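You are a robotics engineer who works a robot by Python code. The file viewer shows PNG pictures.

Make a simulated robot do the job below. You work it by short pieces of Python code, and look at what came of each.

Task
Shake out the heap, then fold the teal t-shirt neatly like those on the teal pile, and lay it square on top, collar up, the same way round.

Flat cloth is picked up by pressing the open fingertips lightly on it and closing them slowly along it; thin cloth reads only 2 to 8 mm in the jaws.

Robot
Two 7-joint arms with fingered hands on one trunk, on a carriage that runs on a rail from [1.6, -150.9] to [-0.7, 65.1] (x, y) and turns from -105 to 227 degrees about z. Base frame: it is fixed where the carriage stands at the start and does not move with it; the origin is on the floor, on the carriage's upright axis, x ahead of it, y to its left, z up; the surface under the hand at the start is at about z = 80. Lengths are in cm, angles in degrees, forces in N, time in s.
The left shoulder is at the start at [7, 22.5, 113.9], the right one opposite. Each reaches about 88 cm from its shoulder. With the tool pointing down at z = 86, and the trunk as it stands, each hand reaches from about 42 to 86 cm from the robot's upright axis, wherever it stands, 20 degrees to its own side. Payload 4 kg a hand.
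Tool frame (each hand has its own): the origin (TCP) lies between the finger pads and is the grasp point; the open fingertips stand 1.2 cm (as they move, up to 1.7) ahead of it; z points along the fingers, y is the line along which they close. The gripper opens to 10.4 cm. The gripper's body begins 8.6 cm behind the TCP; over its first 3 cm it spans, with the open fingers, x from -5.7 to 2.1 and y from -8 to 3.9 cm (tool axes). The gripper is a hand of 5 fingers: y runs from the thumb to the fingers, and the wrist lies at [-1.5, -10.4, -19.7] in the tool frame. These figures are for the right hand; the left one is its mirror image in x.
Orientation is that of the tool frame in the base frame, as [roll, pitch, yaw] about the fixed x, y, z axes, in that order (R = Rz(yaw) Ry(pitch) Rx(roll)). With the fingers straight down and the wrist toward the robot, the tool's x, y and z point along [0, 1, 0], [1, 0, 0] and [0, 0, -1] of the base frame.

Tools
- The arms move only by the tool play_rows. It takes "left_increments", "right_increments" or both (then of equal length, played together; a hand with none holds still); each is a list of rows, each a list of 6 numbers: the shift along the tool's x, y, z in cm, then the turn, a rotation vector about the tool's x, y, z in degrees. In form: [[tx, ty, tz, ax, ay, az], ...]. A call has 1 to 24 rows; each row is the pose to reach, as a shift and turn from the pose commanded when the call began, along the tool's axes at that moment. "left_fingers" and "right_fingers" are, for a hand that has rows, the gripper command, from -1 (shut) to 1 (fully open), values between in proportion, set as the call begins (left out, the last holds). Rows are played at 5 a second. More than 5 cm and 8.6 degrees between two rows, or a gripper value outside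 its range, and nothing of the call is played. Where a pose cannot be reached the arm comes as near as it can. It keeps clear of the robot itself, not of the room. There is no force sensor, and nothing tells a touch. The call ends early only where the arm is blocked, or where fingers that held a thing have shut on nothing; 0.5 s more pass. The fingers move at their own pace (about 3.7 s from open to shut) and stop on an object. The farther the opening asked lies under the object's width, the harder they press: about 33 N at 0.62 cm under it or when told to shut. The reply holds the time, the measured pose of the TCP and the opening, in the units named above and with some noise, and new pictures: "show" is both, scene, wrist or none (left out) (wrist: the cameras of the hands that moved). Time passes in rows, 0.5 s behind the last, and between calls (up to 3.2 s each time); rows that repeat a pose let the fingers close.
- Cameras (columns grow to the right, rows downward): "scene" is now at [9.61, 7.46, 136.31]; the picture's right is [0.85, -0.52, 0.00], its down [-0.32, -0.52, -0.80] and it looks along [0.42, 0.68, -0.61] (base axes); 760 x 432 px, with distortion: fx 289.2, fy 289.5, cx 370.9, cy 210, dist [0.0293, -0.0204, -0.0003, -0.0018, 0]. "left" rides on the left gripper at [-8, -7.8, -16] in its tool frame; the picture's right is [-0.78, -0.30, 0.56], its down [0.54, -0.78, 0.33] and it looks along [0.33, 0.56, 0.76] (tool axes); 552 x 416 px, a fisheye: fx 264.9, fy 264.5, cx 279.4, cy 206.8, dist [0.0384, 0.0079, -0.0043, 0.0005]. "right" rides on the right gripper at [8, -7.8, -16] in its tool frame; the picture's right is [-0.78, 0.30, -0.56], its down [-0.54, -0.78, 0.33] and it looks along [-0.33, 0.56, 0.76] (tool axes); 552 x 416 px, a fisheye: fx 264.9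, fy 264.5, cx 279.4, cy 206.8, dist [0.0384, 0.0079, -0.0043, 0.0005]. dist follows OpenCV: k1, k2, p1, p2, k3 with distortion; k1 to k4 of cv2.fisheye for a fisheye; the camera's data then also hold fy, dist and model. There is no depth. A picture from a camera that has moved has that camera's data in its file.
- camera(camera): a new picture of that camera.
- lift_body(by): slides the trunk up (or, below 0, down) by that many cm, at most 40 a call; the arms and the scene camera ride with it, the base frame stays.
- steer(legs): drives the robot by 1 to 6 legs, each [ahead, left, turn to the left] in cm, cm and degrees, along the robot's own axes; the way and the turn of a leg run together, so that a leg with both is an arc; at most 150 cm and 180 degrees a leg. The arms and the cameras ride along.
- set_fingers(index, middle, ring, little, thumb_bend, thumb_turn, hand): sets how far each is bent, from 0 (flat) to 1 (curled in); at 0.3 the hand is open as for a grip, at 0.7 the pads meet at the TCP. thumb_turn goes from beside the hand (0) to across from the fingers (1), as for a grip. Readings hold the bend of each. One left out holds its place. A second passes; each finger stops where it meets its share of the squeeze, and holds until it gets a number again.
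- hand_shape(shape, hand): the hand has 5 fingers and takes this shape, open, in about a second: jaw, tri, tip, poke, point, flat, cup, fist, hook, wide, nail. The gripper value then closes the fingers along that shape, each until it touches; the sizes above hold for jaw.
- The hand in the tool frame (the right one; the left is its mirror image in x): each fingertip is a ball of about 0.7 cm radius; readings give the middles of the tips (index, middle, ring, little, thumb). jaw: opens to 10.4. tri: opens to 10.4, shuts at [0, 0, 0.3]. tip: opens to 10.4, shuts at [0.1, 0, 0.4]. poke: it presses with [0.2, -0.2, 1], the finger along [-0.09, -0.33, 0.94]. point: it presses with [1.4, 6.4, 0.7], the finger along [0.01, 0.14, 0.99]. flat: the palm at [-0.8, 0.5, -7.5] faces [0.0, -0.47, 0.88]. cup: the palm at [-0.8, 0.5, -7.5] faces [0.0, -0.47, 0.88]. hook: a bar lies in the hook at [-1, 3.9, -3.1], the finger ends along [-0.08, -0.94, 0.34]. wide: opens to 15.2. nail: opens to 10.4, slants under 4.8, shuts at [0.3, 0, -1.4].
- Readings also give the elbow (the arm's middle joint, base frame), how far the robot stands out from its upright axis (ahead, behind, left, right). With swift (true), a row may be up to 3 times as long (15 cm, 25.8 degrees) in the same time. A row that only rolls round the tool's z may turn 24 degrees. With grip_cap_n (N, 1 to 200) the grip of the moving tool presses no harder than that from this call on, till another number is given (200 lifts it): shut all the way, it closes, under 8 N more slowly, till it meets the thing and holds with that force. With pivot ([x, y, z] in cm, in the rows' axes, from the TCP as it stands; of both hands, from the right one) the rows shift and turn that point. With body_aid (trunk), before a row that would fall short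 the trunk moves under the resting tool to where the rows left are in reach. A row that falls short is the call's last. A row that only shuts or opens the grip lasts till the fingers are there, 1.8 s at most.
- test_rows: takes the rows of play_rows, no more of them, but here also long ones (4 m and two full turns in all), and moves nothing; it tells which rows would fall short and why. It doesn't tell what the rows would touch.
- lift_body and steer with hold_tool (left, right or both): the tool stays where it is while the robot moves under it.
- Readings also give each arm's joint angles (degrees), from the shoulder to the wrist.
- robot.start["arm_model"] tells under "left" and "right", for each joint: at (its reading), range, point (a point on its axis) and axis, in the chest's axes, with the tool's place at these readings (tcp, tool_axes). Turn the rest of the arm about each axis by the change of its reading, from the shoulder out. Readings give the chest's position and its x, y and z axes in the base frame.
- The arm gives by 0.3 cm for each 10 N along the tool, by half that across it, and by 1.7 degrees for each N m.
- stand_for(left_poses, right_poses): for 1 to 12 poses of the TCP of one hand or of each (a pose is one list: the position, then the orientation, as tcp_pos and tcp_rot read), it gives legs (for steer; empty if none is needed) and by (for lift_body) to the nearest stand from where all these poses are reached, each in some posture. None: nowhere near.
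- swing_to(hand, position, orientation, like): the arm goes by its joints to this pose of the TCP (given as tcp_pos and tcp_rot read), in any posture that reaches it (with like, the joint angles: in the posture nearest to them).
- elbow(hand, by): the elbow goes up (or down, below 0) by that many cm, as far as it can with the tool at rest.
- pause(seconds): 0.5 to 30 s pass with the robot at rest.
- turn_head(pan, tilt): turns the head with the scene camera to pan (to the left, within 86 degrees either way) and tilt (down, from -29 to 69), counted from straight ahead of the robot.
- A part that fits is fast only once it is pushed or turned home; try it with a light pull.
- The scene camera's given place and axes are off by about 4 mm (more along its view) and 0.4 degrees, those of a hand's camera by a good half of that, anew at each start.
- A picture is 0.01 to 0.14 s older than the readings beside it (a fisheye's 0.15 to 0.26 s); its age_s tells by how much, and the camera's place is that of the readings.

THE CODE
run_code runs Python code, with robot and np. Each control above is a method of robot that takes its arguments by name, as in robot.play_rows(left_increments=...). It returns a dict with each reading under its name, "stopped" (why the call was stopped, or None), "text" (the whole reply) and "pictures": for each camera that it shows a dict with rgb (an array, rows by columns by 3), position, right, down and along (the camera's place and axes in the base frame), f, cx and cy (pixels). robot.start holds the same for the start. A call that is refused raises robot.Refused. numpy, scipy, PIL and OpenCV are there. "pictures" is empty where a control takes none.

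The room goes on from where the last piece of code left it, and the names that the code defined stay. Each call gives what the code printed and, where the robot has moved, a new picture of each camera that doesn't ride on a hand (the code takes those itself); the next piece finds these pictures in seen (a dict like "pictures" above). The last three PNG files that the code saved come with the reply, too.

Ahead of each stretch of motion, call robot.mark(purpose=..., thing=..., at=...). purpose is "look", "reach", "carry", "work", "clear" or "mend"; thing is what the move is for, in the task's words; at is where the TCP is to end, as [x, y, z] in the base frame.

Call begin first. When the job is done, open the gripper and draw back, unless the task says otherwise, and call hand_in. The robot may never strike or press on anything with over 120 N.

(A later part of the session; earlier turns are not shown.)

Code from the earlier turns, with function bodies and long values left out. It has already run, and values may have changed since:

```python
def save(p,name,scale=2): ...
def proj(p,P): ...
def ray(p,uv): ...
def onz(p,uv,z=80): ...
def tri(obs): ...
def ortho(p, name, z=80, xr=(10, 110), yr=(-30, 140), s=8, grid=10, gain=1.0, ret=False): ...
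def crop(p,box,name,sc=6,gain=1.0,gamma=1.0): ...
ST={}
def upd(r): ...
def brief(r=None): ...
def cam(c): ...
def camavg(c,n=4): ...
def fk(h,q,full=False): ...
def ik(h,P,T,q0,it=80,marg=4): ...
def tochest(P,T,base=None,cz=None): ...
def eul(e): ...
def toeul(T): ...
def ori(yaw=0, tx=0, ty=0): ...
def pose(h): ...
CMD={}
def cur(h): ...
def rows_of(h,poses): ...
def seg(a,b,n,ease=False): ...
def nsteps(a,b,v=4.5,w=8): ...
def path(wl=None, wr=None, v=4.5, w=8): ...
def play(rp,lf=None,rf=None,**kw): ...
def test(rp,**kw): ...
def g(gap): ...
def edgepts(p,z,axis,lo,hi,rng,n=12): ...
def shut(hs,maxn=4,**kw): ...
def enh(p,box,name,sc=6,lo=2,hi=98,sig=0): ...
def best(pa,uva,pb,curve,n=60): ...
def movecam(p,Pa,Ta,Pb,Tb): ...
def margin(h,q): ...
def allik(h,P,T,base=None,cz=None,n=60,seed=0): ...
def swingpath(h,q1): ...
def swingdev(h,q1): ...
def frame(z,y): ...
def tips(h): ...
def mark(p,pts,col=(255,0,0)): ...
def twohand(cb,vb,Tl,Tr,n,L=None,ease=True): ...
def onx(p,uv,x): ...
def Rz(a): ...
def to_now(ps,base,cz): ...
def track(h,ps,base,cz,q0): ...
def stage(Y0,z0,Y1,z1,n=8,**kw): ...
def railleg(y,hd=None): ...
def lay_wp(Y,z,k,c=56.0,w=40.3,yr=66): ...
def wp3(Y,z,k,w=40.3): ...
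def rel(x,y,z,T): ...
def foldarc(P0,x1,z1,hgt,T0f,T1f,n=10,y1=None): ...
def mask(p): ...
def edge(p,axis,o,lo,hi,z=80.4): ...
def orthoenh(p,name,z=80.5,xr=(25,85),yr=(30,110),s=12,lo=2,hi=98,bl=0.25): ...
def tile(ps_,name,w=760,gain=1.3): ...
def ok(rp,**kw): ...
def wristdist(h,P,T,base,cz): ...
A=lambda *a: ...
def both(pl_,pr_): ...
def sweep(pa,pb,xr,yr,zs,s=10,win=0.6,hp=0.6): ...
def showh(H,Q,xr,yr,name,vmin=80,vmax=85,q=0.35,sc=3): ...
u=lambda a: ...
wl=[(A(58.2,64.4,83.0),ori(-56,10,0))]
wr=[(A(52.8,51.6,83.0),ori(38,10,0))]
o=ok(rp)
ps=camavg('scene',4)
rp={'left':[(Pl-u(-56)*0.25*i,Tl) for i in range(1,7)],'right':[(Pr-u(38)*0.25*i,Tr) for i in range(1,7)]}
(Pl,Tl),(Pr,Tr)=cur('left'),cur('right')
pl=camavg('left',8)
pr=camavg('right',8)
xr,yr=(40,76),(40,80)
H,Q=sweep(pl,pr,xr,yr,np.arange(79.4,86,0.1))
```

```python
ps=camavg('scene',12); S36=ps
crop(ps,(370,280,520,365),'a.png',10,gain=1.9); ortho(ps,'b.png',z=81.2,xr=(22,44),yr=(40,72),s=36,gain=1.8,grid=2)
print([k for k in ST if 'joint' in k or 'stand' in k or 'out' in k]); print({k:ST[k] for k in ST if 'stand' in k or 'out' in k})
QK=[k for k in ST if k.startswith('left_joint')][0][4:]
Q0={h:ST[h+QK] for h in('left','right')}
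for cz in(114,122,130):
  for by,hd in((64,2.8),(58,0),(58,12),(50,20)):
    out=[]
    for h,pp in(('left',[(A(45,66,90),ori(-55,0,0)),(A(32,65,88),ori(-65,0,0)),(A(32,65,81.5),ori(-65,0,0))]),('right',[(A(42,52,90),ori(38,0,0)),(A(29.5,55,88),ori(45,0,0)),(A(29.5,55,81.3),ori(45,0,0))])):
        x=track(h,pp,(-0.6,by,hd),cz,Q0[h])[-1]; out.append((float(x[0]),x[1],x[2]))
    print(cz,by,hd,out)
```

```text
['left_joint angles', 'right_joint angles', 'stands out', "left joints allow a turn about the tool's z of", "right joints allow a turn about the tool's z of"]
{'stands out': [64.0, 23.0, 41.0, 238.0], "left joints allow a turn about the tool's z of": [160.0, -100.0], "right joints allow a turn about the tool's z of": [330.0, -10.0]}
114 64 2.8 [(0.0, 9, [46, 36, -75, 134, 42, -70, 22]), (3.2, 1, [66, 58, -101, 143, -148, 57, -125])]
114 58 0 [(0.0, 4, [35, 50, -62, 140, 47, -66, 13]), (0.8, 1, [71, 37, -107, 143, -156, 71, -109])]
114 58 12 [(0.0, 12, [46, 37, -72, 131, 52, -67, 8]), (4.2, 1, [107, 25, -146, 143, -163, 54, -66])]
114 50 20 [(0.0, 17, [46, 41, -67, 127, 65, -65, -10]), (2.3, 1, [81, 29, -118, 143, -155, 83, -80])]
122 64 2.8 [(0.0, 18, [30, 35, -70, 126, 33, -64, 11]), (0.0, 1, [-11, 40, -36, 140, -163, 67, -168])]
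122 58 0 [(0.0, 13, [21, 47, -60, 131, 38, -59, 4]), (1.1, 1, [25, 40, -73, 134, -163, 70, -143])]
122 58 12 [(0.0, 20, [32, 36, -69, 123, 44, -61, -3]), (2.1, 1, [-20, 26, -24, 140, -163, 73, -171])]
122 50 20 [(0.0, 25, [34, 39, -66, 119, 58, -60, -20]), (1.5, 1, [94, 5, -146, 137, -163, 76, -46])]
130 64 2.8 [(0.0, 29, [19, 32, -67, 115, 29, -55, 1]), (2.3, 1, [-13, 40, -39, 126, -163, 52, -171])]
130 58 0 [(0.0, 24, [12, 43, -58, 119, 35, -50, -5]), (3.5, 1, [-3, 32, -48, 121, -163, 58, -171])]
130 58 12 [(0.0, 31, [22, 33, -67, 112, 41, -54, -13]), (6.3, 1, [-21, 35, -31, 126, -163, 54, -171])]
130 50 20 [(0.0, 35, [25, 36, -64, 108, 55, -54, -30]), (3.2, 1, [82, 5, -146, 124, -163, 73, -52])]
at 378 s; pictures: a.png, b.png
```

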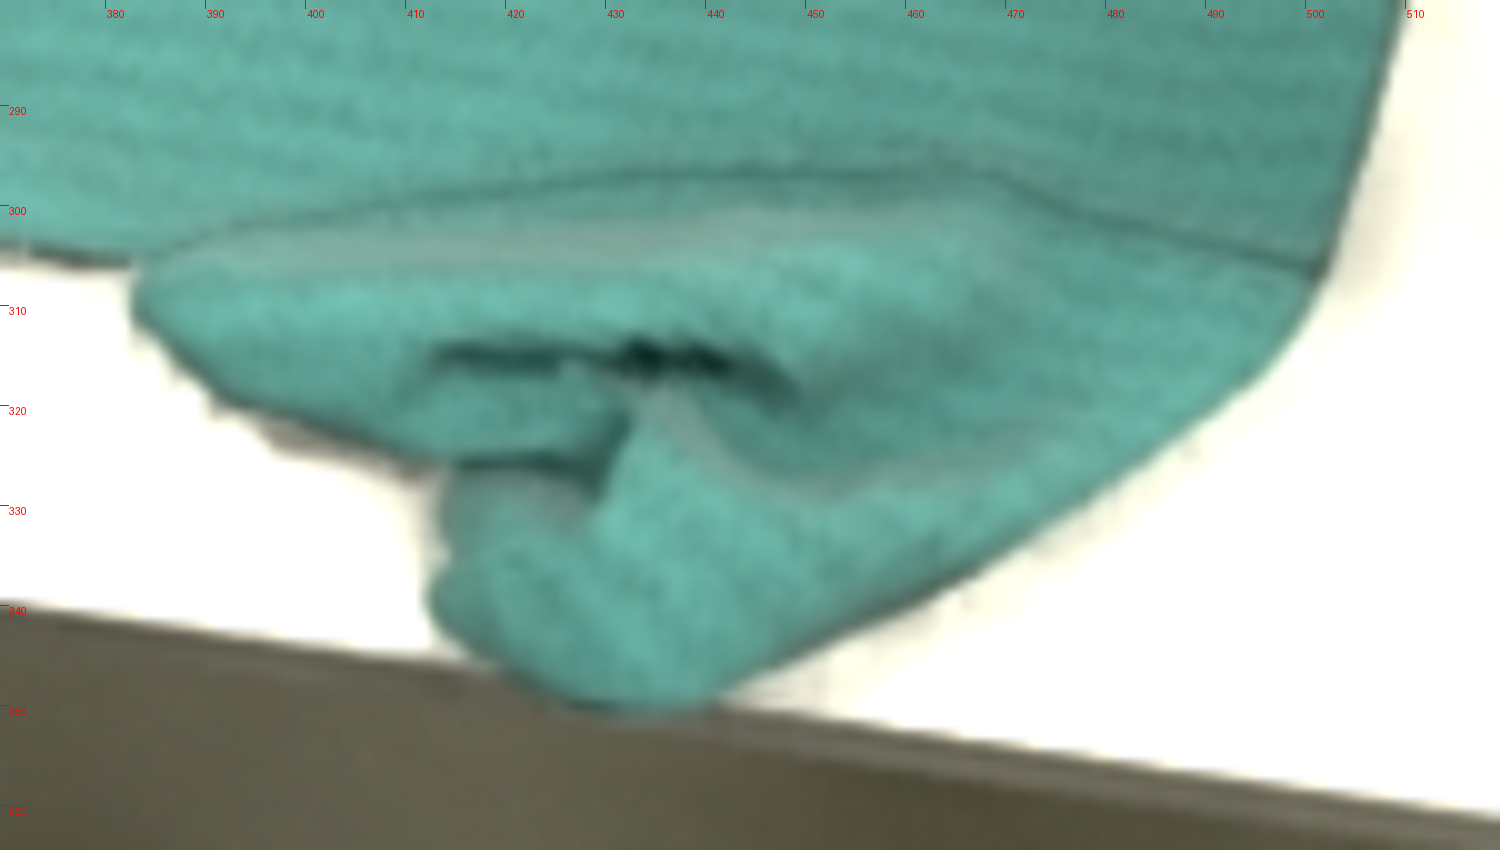

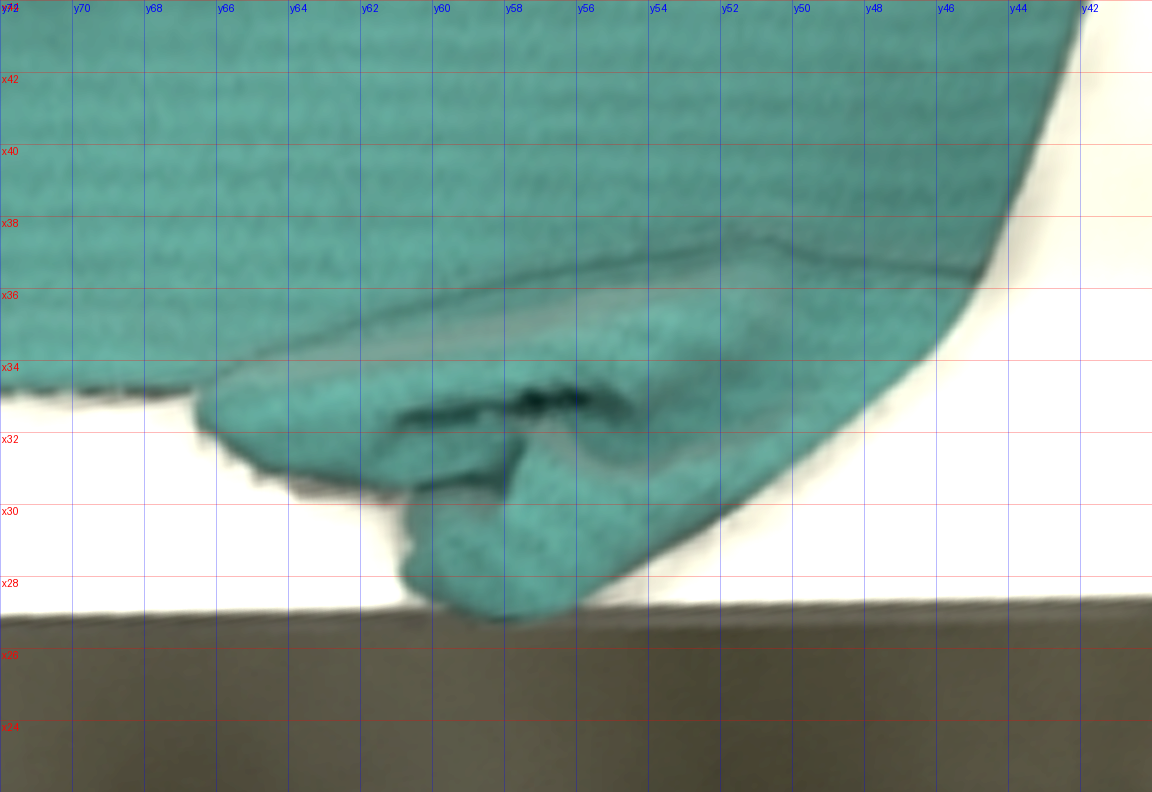

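```python
res=[]
for cz in(114,120,126,132):
  for by,hd in((64.3,2.8),(64.3,-12),(56,0),(56,12)):
    for yaw,tx,ty in((35,-10,0),(35,-20,0),(20,-10,0),(20,0,0),(0,0,0),(0,-15,0),(35,0,-20),(-30,0,0)):
        T=ori(yaw,tx,ty)
        pp=[(A(42,52,90),ori(yaw,tx/2,ty/2)),(A(29.5,56,88),T),(A(29.5,56,81.3),T),(A(33,54,93),T),(A(43,53,98),T),(A(53,53,94),T),(A(60,53,83.5),T)]
        t=track('right',pp,(-0.6,by,hd),cz,Q0['right'])
        res.append((max(x[0] for x in t),-min(x[1] for x in t),cz,by,hd,yaw,tx,ty,t[2][2],t[2][3]))
res.sort(key=lambda r:(r[0],r[1]))
for r in res[:30]: print(r)
```

```text
(np.float64(0.0), -14, 126, 56, 0, -30, 0, 0, [75, -7, -131, 115, -132, 100, -13], [39.0, -17.0, -10.0])
(np.float64(0.0), -13, 126, 56, 0, 35, -20, 0, [67, 20, -114, 120, -143, 71, -102], [37.0, -33.0, -13.0])
(np.float64(0.0), -13, 132, 56, 0, -30, 0, 0, [65, -4, -132, 106, -142, 98, -18], [37.0, -19.0, -15.0])
(np.float64(0.0), -12, 120, 56, 0, 35, -20, 0, [77, 20, -113, 126, -134, 73, -98], [39.0, -32.0, -8.0])
(np.float64(0.0), -12, 126, 64.3, -12, 0, -15, 0, [68, 21, -118, 123, -150, 79, -74], [37.0, -33.0, -13.0])
(np.float64(0.0), -12, 126, 64.3, -12, -30, 0, 0, [77, -1, -134, 120, -143, 97, -23], [40.0, -21.0, -9.0])
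(np.float64(0.0), -12, 126, 56, 0, 0, -15, 0, [72, 13, -122, 121, -145, 83, -56], [39.0, -28.0, -12.0])
(np.float64(0.0), -12, 132, 64.3, -12, -30, 0, 0, [67, 2, -135, 111, -152, 95, -28], [38.0, -22.0, -15.0])
(np.float64(0.0), -11, 120, 56, 0, -30, 0, 0, [87, -9, -127, 123, -121, 98, -10], [40.0, -16.0, -3.0])
(np.float64(0.0), -11, 132, 56, 0, 0, -15, 0, [62, 14, -122, 112, -153, 80, -60], [36.0, -29.0, -17.0])
(np.float64(0.0), -11, 132, 56, 12, -30, 0, 0, [67, 1, -136, 112, -138, 98, -6], [38.0, -22.0, -15.0])
(np.float64(0.0), -10, 114, 56, 0, -30, 0, 0, [99, -10, -122, 129, -111, 95, -8], [40.0, -15.0, 4.0])
(np.float64(0.0), -9, 114, 56, 0, 35, -20, 0, [88, 19, -111, 131, -124, 73, -95], [40.0, -32.0, -2.0])
(np.float64(0.0), -9, 120, 56, 0, 0, -15, 0, [83, 11, -121, 128, -135, 84, -52], [40.0, -27.0, -5.0])
(np.float64(0.0), -8, 120, 64.3, -12, 0, -15, 0, [79, 20, -117, 130, -141, 81, -70], [39.0, -32.0, -7.0])
(np.float64(0.0), -8, 120, 64.3, -12, -30, 0, 0, [88, -3, -130, 128, -133, 96, -19], [41.0, -19.0, -3.0])
(np.float64(0.0), -8, 126, 56, 12, -30, 0, 0, [78, -1, -135, 121, -128, 99, -1], [40.0, -20.0, -9.0])
(np.float64(0.0), -8, 132, 64.3, 2.8, -30, 0, 0, [67, 9, -139, 117, -149, 98, -13], [38.0, -26.0, -14.0])
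(np.float64(0.0), -8, 132, 56, 0, 35, -20, 0, [58, 20, -113, 111, -150, 67, -105], [34.0, -33.0, -18.0])
(np.float64(0.0), -8, 132, 56, 12, 35, -20, 0, [53, 32, -110, 118, -156, 71, -99], [30.0, -39.0, -18.0])
(np.float64(0.0), -7, 114, 56, 0, 0, -15, 0, [94, 10, -117, 133, -124, 82, -50], [41.0, -27.0, 1.0])
(np.float64(0.0), -7, 126, 56, 0, 0, 0, 0, [74, 2, -134, 123, -155, 94, -39], [39.0, -22.0, -10.0])
(np.float64(0.0), -7, 132, 56, 12, 0, -15, 0, [61, 24, -123, 119, -156, 83, -51], [34.0, -35.0, -17.0])
(np.float64(0.0), -6, 126, 64.3, 2.8, 35, -20, 0, [59, 41, -108, 129, -149, 70, -112], [30.0, -44.0, -14.0])
(np.float64(0.0), -6, 126, 56, 0, 20, -10, 0, [67, 18, -120, 124, -158, 80, -77], [37.0, -32.0, -14.0])
(np.float64(0.0), -6, 126, 56, 12, 35, -20, 0, [62, 33, -112, 127, -149, 75, -95], [33.0, -39.0, -14.0])
(np.float64(0.0), -6, 132, 64.3, 2.8, 35, -20, 0, [51, 40, -107, 120, -156, 65, -114], [28.0, -43.0, -18.0])
(np.float64(0.0), -6, 132, 64.3, -12, 0, -15, 0, [59, 21, -117, 114, -157, 75, -78], [34.0, -33.0, -17.0])
(np.float64(0.0), -5, 114, 64.3, -12, 0, -15, 0, [90, 19, -115, 135, -130, 80, -67], [40.0, -32.0, -1.0])
(np.float64(0.0), -5, 114, 64.3, -12, -30, 0, 0, [100, -4, -125, 134, -122, 93, -17], [40.0, -18.0, 5.0])
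at 378 s; pictures: none, as the robot has not moved
```

```python
res=[]
for cz in(116,121,126):
  for by,hd in((64.3,-20),(58,-10),(52,0),(46,0),(52,-10),(42,10)):
    for yaw,tx,ty in((30,-6,0),(30,0,0),(20,-4,0)):
        T=ori(yaw,tx,ty)
        pp=[(A(42,52,90),ori(yaw,tx/2,ty/2)),(A(29,55.5,88),T),(A(29,55.5,81.3),T),(A(33,54,93),ori(15,-5,0)),(A(43,53,98),ori(0,-5,0)),(A(53,53,94),ori(-15,-5,0)),(A(60,53,83.5),ori(-30,-10,0))]
        t=track('right',pp,(-0.6,by,hd),cz,Q0['right'])
        tl=track('left',[(A(45,85,92),ori(-25,0,0)),(A(36,102,88),ori(0,0,0)),(A(36,102,81.3),ori(0,0,0)),(A(44,102,87),ori(0,-5,0)),(A(52,102,83),ori(0,-10,0))],(-0.6,by,hd),cz,Q0['left'])
        res.append((max(x[0] for x in t+tl),-min(x[1] for x in t),min(x[1] for x in tl),cz,by,hd,yaw,tx,t[2][2],t[2][3],t[2][4]))
res.sort(key=lambda r:(r[0],r[1]))
for r in res[:20]: print(r)
```

```text
(np.float64(0.0), -18, 38, 121, 42, 10, 20, -4, [80, -3, -121, 119, -144, 87, -55], [40.0, -19.0, -7.0], [23.0, 5.0, -19.0])
(np.float64(0.0), -17, 38, 121, 42, 10, 30, -6, [78, 2, -119, 119, -146, 82, -68], [40.0, -22.0, -8.0], [24.0, 4.0, -19.0])
(np.float64(0.0), -16, 36, 116, 42, 10, 20, -4, [89, -4, -118, 123, -135, 87, -52], [41.0, -18.0, -2.0], [23.0, 5.0, -14.0])
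(np.float64(0.0), -16, 27, 121, 46, 0, 20, -4, [77, -3, -121, 120, -148, 85, -63], [40.0, -19.0, -8.0], [22.0, 5.0, -19.0])
(np.float64(0.0), -15, 36, 116, 42, 10, 30, -6, [87, 0, -116, 124, -138, 82, -65], [41.0, -21.0, -3.0], [24.0, 4.0, -14.0])
(np.float64(0.0), -14, 25, 116, 46, 0, 30, -6, [85, 0, -115, 125, -141, 80, -74], [41.0, -21.0, -4.0], [23.0, 4.0, -14.0])
(np.float64(0.0), -14, 25, 116, 46, 0, 20, -4, [87, -4, -117, 125, -139, 85, -60], [41.0, -18.0, -3.0], [22.0, 5.0, -14.0])
(np.float64(0.0), -14, 27, 121, 46, 0, 30, -6, [75, 2, -118, 120, -149, 80, -77], [40.0, -22.0, -9.0], [23.0, 4.0, -19.0])
(np.float64(0.0), -12, 36, 116, 42, 10, 30, 0, [87, -2, -119, 126, -145, 86, -59], [41.0, -20.0, -3.0], [22.0, 3.0, -15.0])
(np.float64(0.0), -12, 41, 126, 42, 10, 20, -4, [71, -2, -124, 112, -151, 86, -58], [39.0, -20.0, -12.0], [23.0, 5.0, -24.0])
(np.float64(0.0), -11, 25, 116, 46, 0, 30, 0, [84, -1, -118, 128, -149, 83, -68], [41.0, -20.0, -4.0], [21.0, 3.0, -15.0])
(np.float64(0.0), -11, 14, 116, 52, -10, 30, -6, [82, 5, -114, 128, -144, 77, -84], [41.0, -23.0, -5.0], [23.0, 2.0, -14.0])
(np.float64(0.0), -11, 14, 116, 52, -10, 20, -4, [85, 0, -117, 128, -144, 82, -70], [41.0, -21.0, -4.0], [21.0, 3.0, -14.0])
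(np.float64(0.0), -11, 16, 121, 52, -10, 30, -6, [73, 6, -117, 123, -152, 76, -88], [39.0, -24.0, -11.0], [23.0, 2.0, -19.0])
(np.float64(0.0), -11, 16, 121, 52, -10, 20, -4, [75, 2, -120, 123, -153, 82, -73], [40.0, -22.0, -10.0], [21.0, 3.0, -19.0])
(np.float64(0.0), -10, 38, 121, 42, 10, 30, 0, [78, 0, -123, 121, -153, 85, -62], [40.0, -21.0, -8.0], [22.0, 3.0, -20.0])
(np.float64(0.0), -10, 41, 126, 42, 10, 30, -6, [70, 3, -121, 113, -154, 80, -71], [39.0, -23.0, -13.0], [24.0, 4.0, -24.0])
(np.float64(0.0), -8, 14, 116, 52, -10, 30, 0, [81, 5, -117, 131, -153, 79, -80], [40.0, -24.0, -6.0], [22.0, 1.0, -15.0])
(np.float64(0.0), -8, 2, 121, 64.3, -20, 30, -6, [67, 26, -110, 129, -154, 67, -112], [36.0, -36.0, -13.0], [27.0, -6.0, -19.0])
(np.float64(0.0), -8, 21, 121, 52, 0, 30, -6, [74, 13, -119, 129, -155, 80, -79], [39.0, -28.0, -10.0], [23.0, -2.0, -19.0])
at 378 s; pictures: none, as the robot has not moved
```

```python
robot.mark(purpose='reach',thing='near sleeve and near hem corner',at=[30,55.5,88])
r=upd(robot.steer(legs=[railleg(44,10)],hold_tool='both')); CMD.clear(); print(r['stopped']); brief()
wl=[(A(47,84,91),ori(-28,5,0)),(A(36.3,102.8,87.0),ori(0,0,0))]; wr=[(A(41,52,90),ori(34,3,0)),(A(30.0,55.5,88.5),ori(30,-4,0))]
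rp=path(wl,wr,v=4,w=7); o=ok(rp); print(o)
if o[0]: play(rp,lf=g(3.8),rf=g(4.2)); brief()
pl=camavg('left',8); pr=camavg('right',10); L36=pl; R36=pr; ps=camavg('scene',6)
ortho(pr,'b.png',z=81.2,xr=(22,44),yr=(40,72),s=36,gain=2.1,grid=2); ortho(pl,'a.png',z=80.4,xr=(26,76),yr=(66,112),s=20,gain=1.8,grid=2); tile([pl,pr],'c.png',w=800,gain=1.5)
```

```text
None
t 382.5 stopped None base [-0.32, 44.12, 10.0] chest [-0.47, 44.48, 113.86]
  left [56.78, 66.63, 87.54] [169.9, 0.0, 34.3] gap 3.74 q [46.7, 32.9, -36.9, 89.4, 77.0, -70.7, -33.0] elb [21.6, 88.9, 95.0]
  right [50.84, 50.22, 87.54] [170.1, -0.1, 128.3] gap 3.54 q [93.0, 36.6, -109.9, 120.6, -145.9, 54.2, -100.7] elb [41.6, 9.9, 114.7]
(True, 'every row is in reach')
t 385.5 stopped None base [-0.31, 44.1, 10.0] chest [-0.4, 44.4, 113.92]
  left [36.27, 102.75, 87.04] [179.9, -0.1, 90.0] gap 3.9 q [4.5, 105.7, -32.0, 104.1, 105.6, -23.5, -7.9] elb [-2.0, 100.5, 122.2]
  right [30.01, 55.42, 88.5] [-176.1, 0.1, 120.3] gap 4.04 q [92.1, 8.2, -102.4, 134.2, -128.6, 90.2, -71.2] elb [44.3, 26.5, 114.8]
at 385 s; pictures: scene, b.png, a.png, c.png
```

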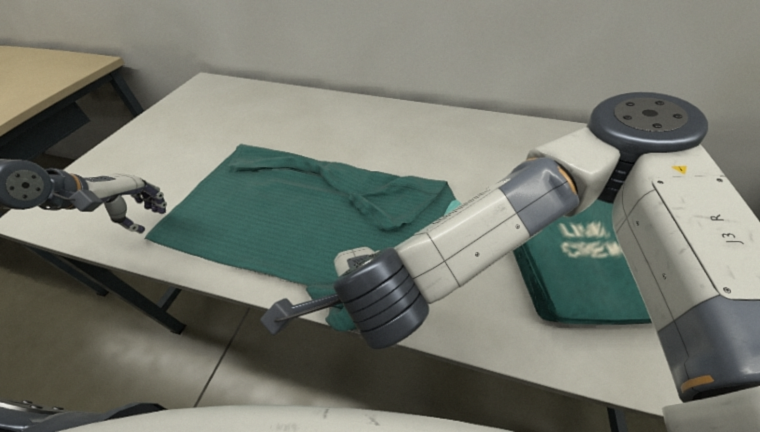

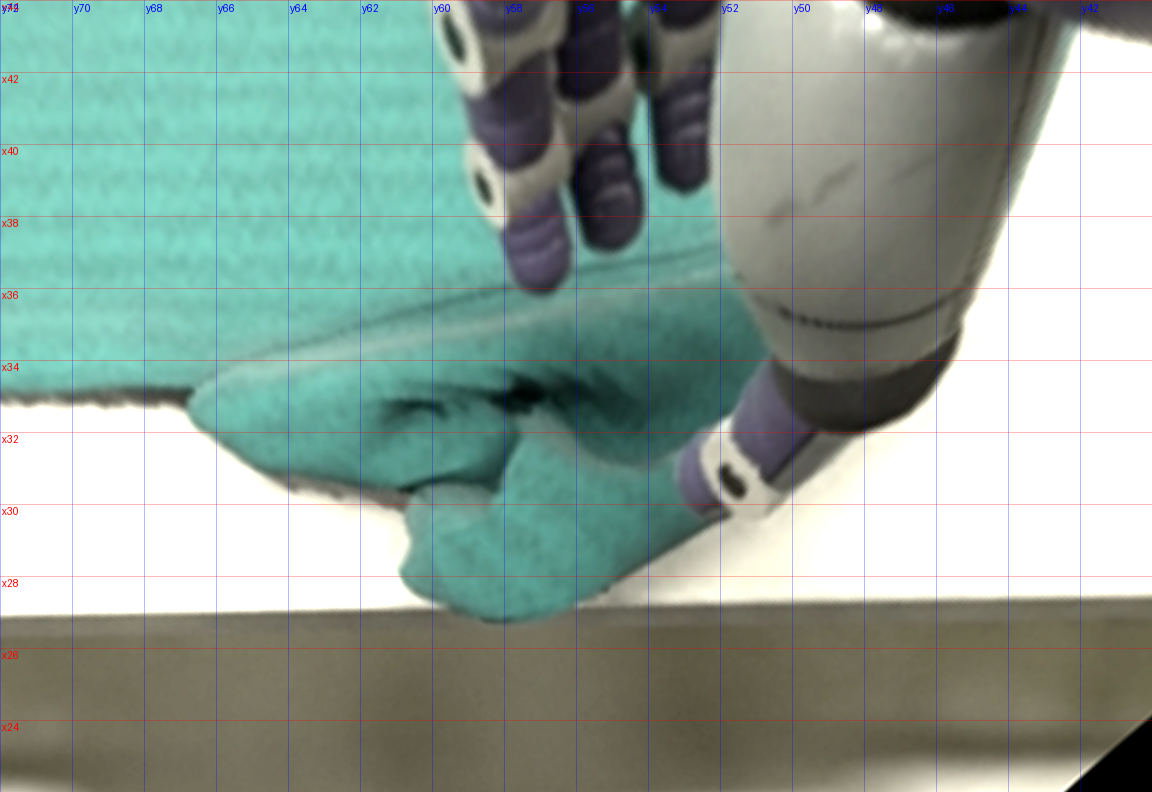

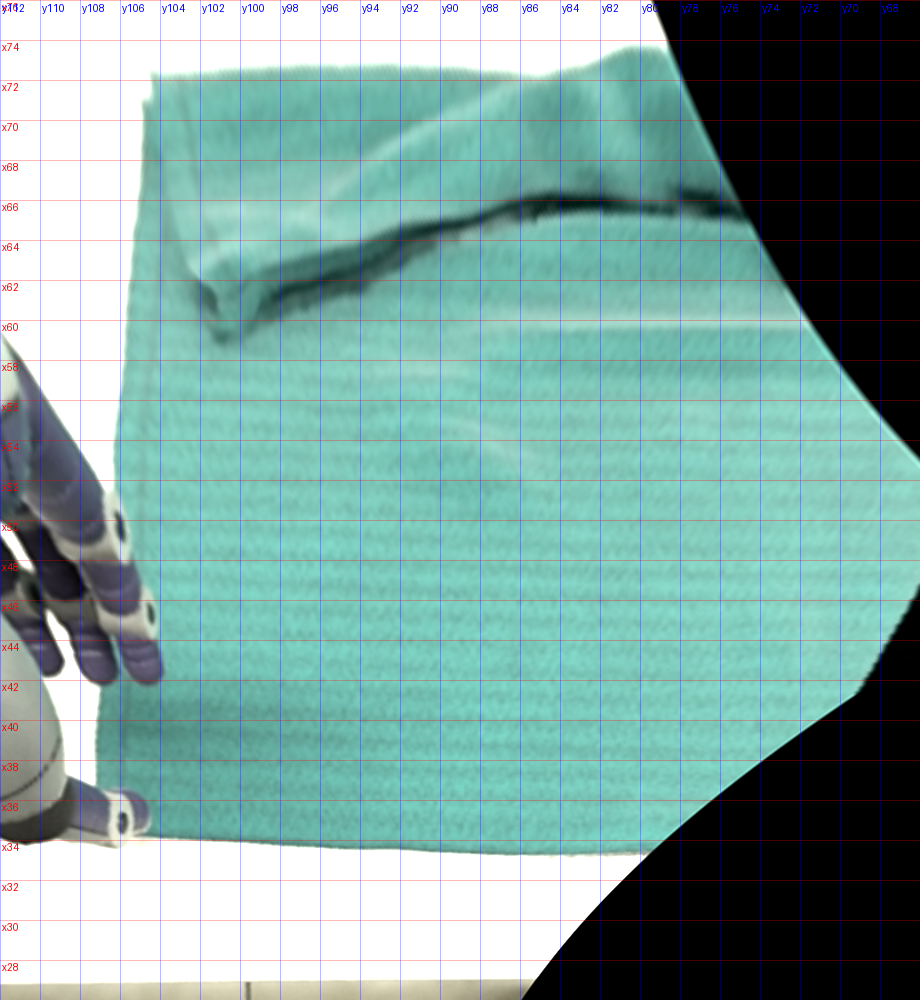

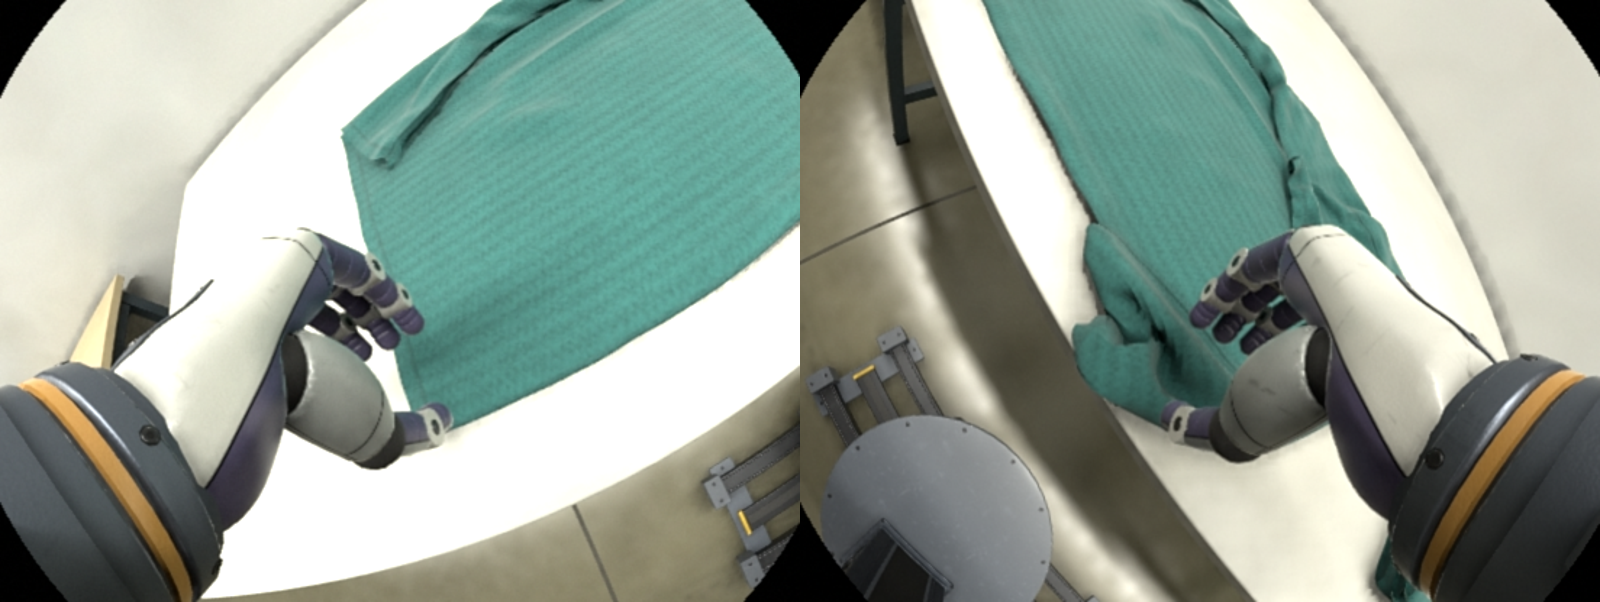

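```python
robot.mark(purpose='reach',thing='near sleeve and near hem corner',at=[29.1,55.4,81.6])
TL=ori(0,1,0); TR=ori(30,-1,0); GLp=A(35.6,104.3,81.12); GRp=A(29.1,55.4,81.6)
rp=path([(GLp+[0,0,2],TL),(GLp,TL)],[(GRp+[0,0,2.6],TR),(GRp,TR)],v=[1.8,1.0],w=5); o=ok(rp); print(o)
if o[0]:
    play(rp,rf=g(2.9)); print(tips('left').round(1),tips('right').round(1))
    pr=camavg('right',4); crop(pr,(150,150,380,380),'b.png',4,gain=2.2)
    rp={'left':[(GLp+[0.25*min(i,8),0,0],TL) for i in range(1,10)],'right':[(GRp+u(30)*0.17*min(i,6)+[0,0,-0.03*min(i,6)],TR) for i in range(1,10)]}
    play(rp,lf=-1,rf=-1); brief(); print(ST['left_fingertips'],ST['right_fingertips'])
    pl=camavg('left',4); pr=camavg('right',4); crop(pr,(150,150,380,380),'a.png',4,gain=2.2); crop(pl,(180,150,420,380),'c.png',4,gain=1.8)
```

```text
(True, 'every row is in reach')
[[ 38.3 103.6  80.9]
 [ 38.3 105.4  80.9]
 [ 38.2 107.1  81.4]
 [ 38.5 108.5  82.6]
 [ 32.9 104.3  81. ]] [[30.5 56.9 81.3]
 [31.5 55.4 81.3]
 [32.4 54.  81.7]
 [33.4 53.  82.8]
 [27.1 54.2 81.5]]
t 390.2 stopped None base [-0.31, 44.11, 10.0] chest [-0.47, 44.39, 113.92]
  left [37.56, 104.29, 81.37] [179.0, -0.3, 90.1] gap 0.0 q [3.6, 93.5, -29.9, 96.8, 96.1, -25.7, -8.5] elb [-1.6, 101.6, 115.1]
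  right [29.95, 55.89, 81.44] [-179.0, 0.3, 119.9] gap 0.0 q [85.5, 5.0, -114.2, 130.6, -143.5, 88.6, -65.8] elb [43.9, 28.2, 110.5]
[[-0.61, 0.03, 0.34], [1.05, 0.28, 0.43], [2.88, 0.03, 0.03], [4.35, 0.15, -1.24], [-0.01, -0.66, 0.31]] [[0.71, 0.19, 0.46], [-1.17, 0.03, 0.37], [-2.79, -0.06, -0.03], [-4.34, 0.15, -1.14], [-0.02, -0.91, 0.28]]
at 390 s; pictures: scene, b.png, a.png, c.png
```

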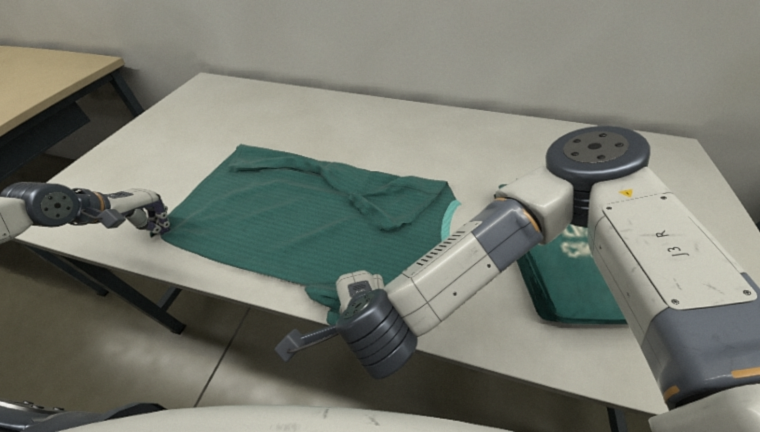

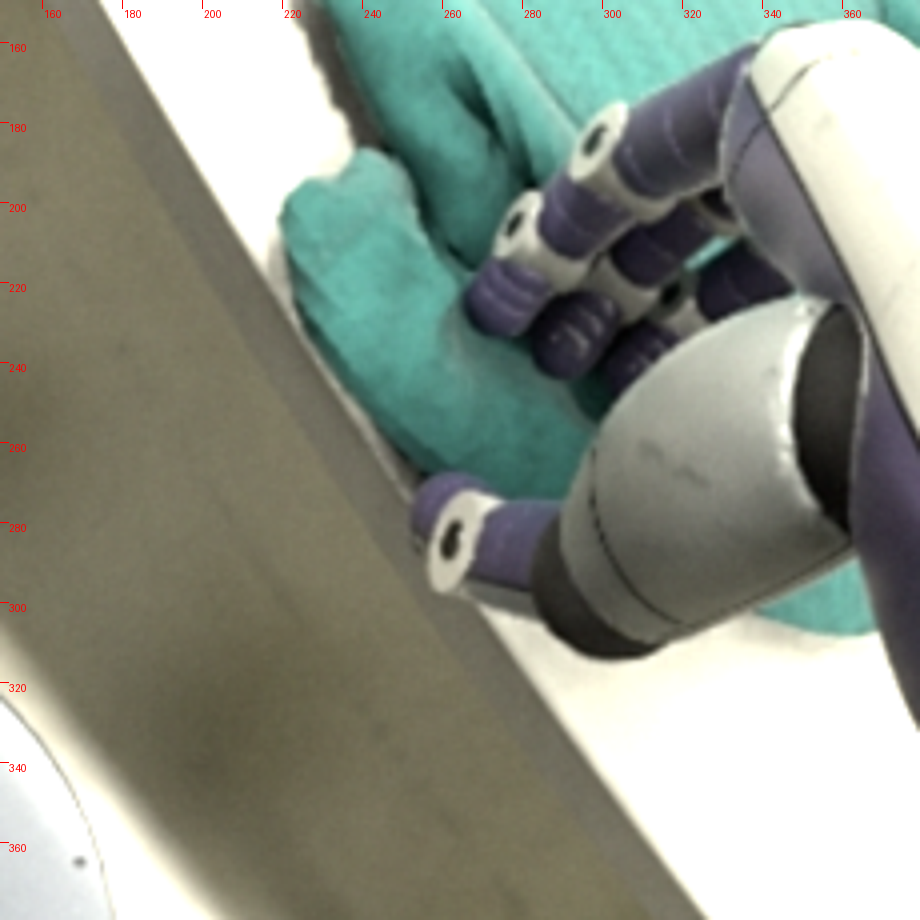

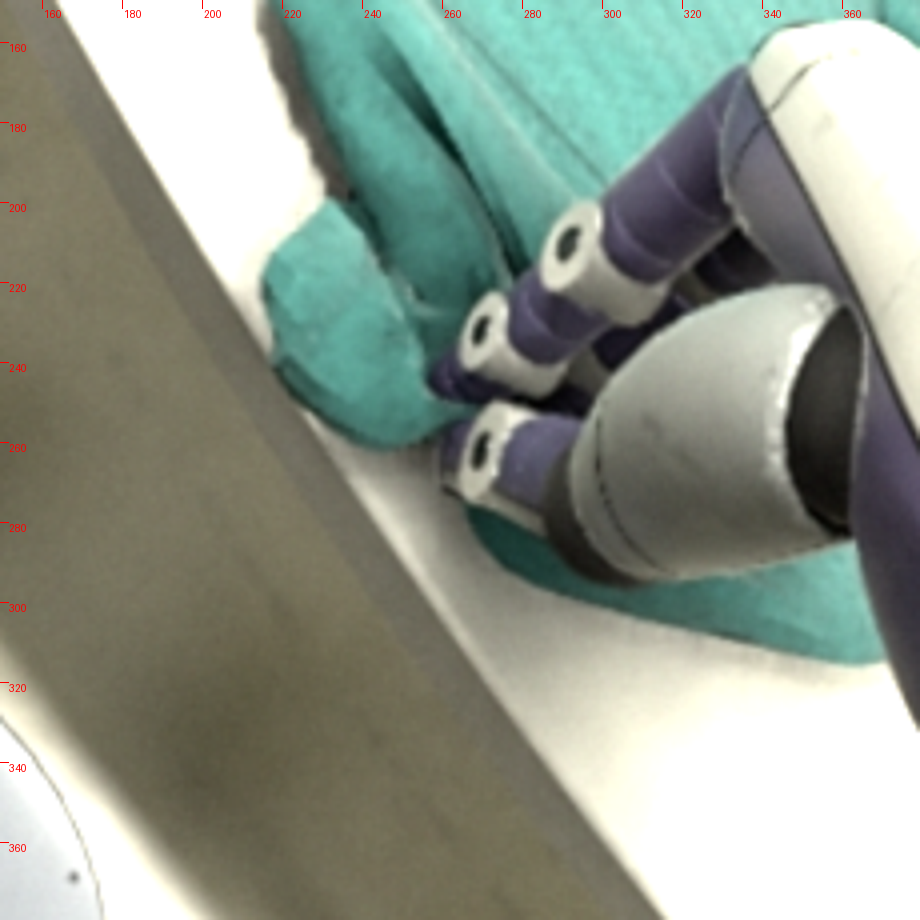

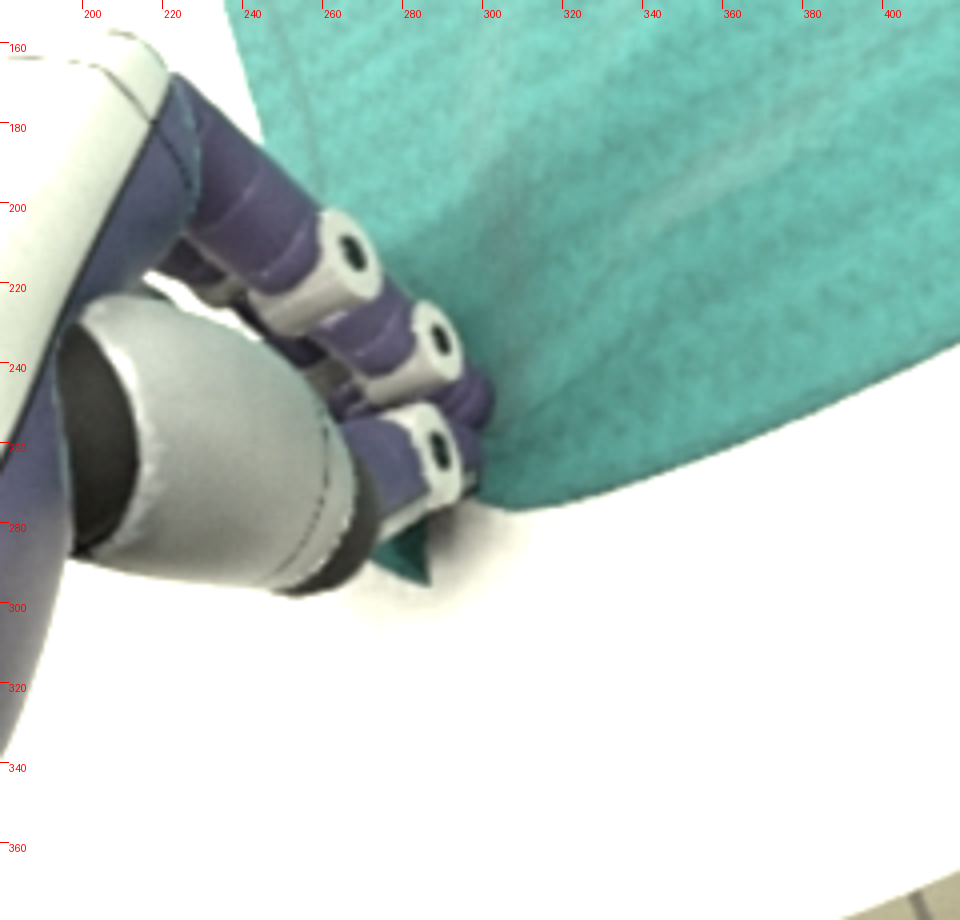

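```python
import inspect
brief()
ps=cam('scene'); pl=cam('left'); pr=cam('right')
save(ps,'s.png'); tile([pl,pr],'h.png')
```

```text
t 390.2 stopped None base [-0.31, 44.11, 10.0] chest [-0.47, 44.39, 113.92]
  left [37.56, 104.29, 81.37] [179.0, -0.3, 90.1] gap 0.0 q [3.6, 93.5, -29.9, 96.8, 96.1, -25.7, -8.5] elb [-1.6, 101.6, 115.1]
  right [29.95, 55.89, 81.44] [-179.0, 0.3, 119.9] gap 0.0 q [85.5, 5.0, -114.2, 130.6, -143.5, 88.6, -65.8] elb [43.9, 28.2, 110.5]
at 390 s; pictures: s.png, h.png
```

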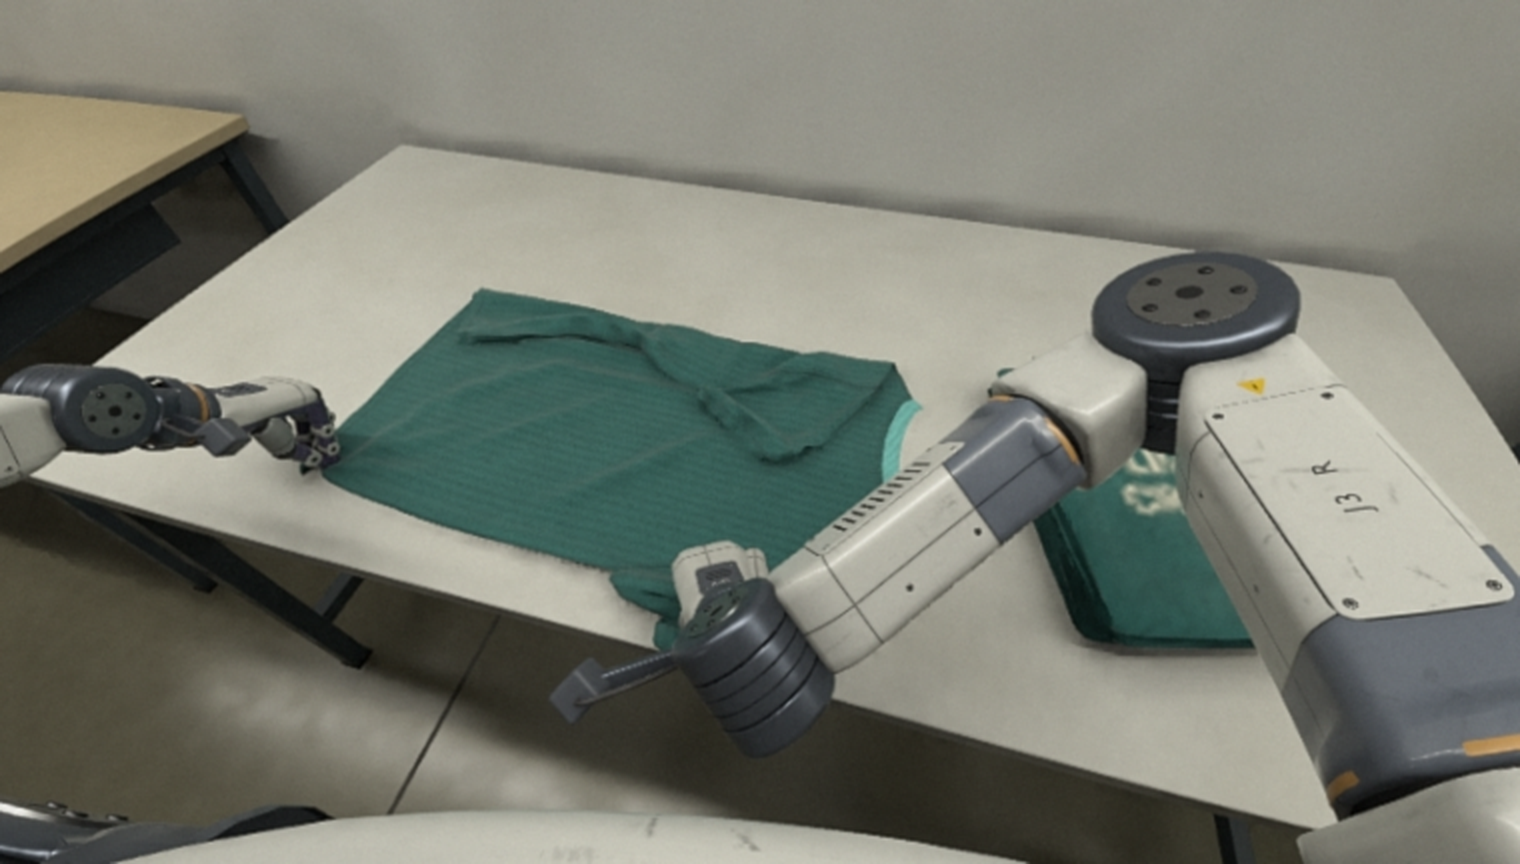

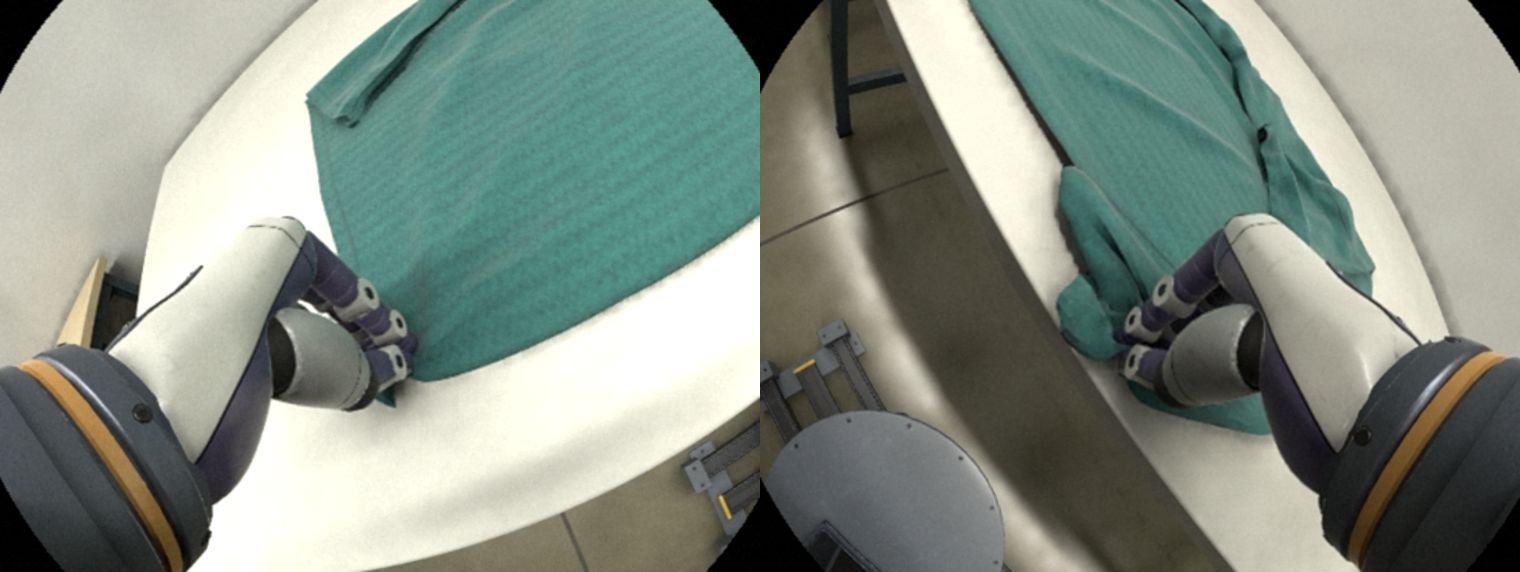

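```python
robot.mark(purpose='work',thing='near side of the teal t-shirt',at=[61,51,83.5])
rp=path(wl=[(A(37.7,104.3,82.4),ori(0,1,0)),(A(38.4,104.3,83.4),ori(0,0,0))],wr=[(A(30.2,54.8,85),ori(27,-2,0)),(A(32,52.5,92),ori(15,-5,0))],v=[2,2.5])
print(ok(rp))
if ok(rp)[0]:
    play(rp); brief(); print(ST['left_fingertips'],ST['right_fingertips'])
    ps=cam('scene'); pl=cam('left'); pr=cam('right')
    save(ps,'s.png'); tile([pl,pr],'h.png')
```

```text
(True, 'every row is in reach')
t 392.0 stopped None base [-0.31, 44.11, 10.0] chest [-0.42, 44.46, 113.92]
  left [38.43, 104.24, 83.44] [-179.9, 0.1, 90.0] gap 0.0 q [5.3, 92.8, -26.6, 96.6, 95.2, -31.9, -7.3] elb [-1.6, 101.6, 114.8]
  right [32.03, 52.58, 91.97] [-175.0, -0.2, 105.0] gap 0.0 q [94.7, 12.0, -96.3, 135.4, -118.8, 98.1, -62.1] elb [44.3, 24.2, 116.4]
[[-0.54, 0.04, 0.29], [1.22, 0.52, 0.55], [2.78, 0.45, -0.06], [4.26, 0.51, -1.21], [0.21, 0.3, -0.01]] [[0.68, 0.34, 0.38], [-1.17, 0.03, 0.37], [-2.79, -0.06, -0.03], [-4.34, 0.15, -1.14], [-0.06, -0.81, 0.3]]
at 392 s; pictures: scene, s.png, h.png
```

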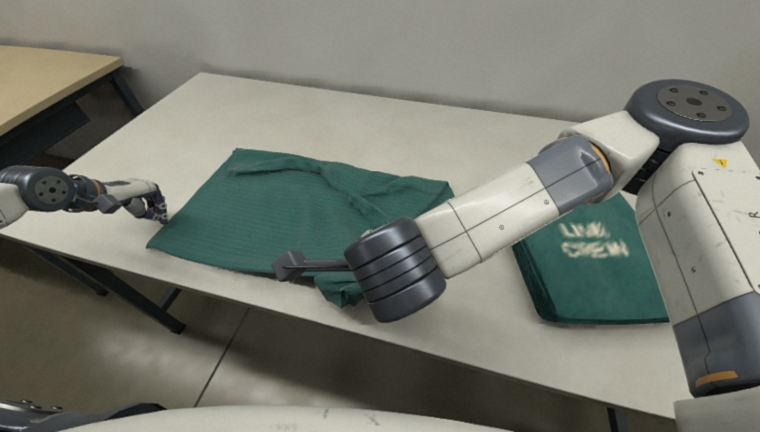

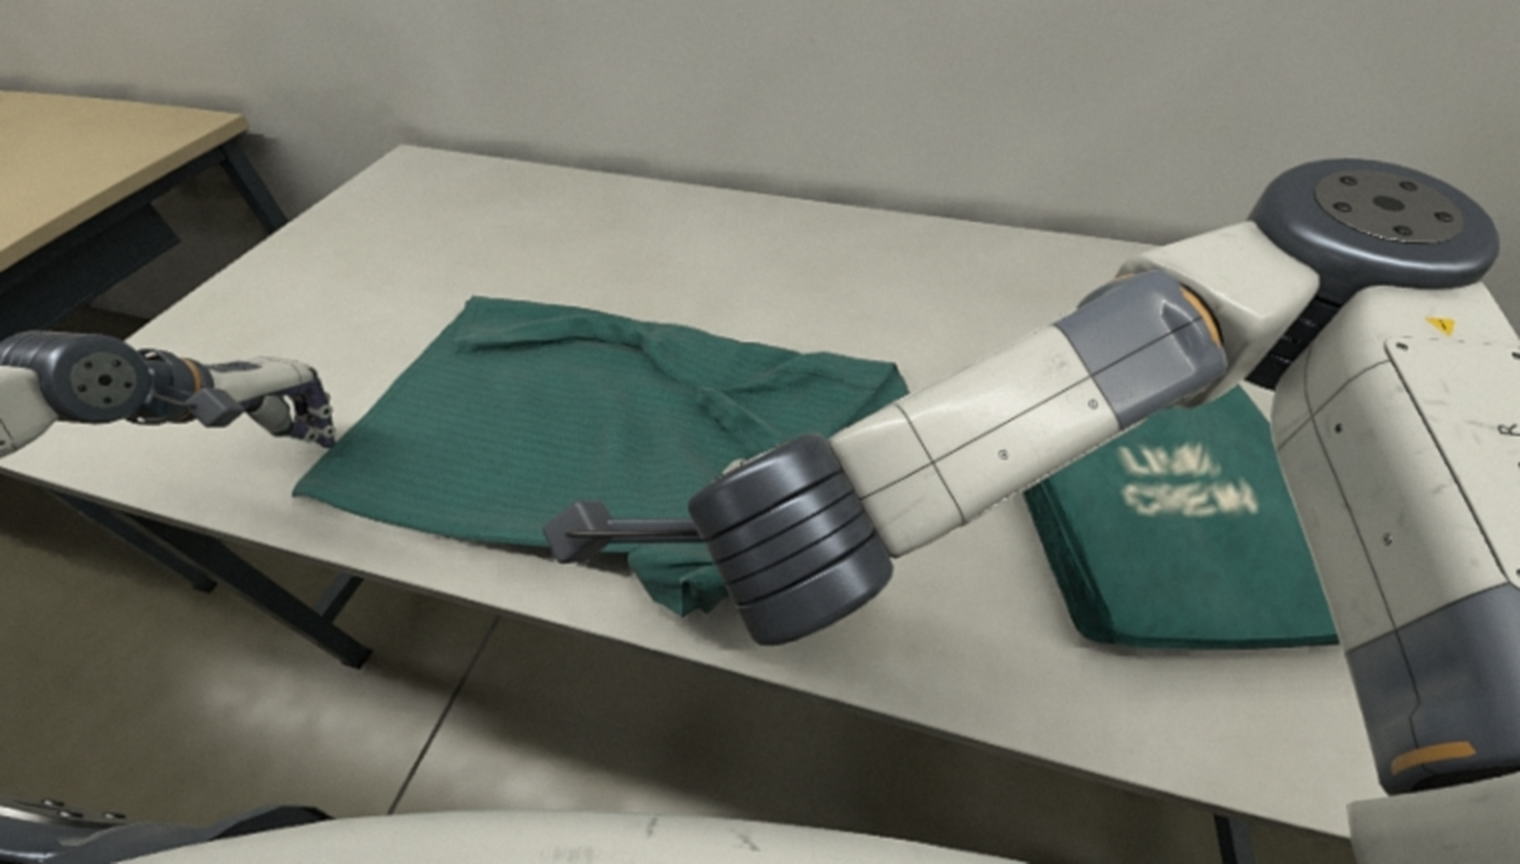

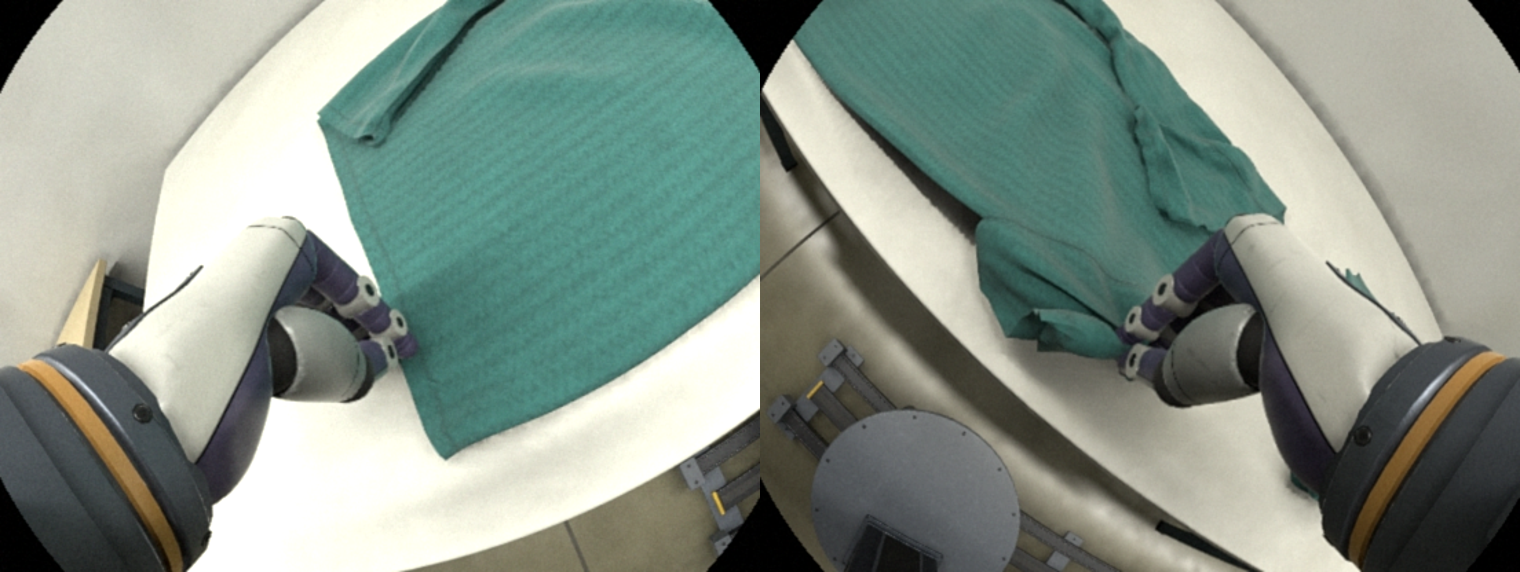

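```python
pl=camavg('left',3); pr=camavg('right',3); ps=camavg('scene',3)
ortho(pl,'ol.png',80.3,(26,78),(70,115),18)
ortho(pr,'or.png',80.3,(24,78),(35,100),14)
ortho(ps,'os.png',80.3,(24,80),(30,115),12)
```

```text
at 392 s; pictures: ol.png, or.png, os.png
```

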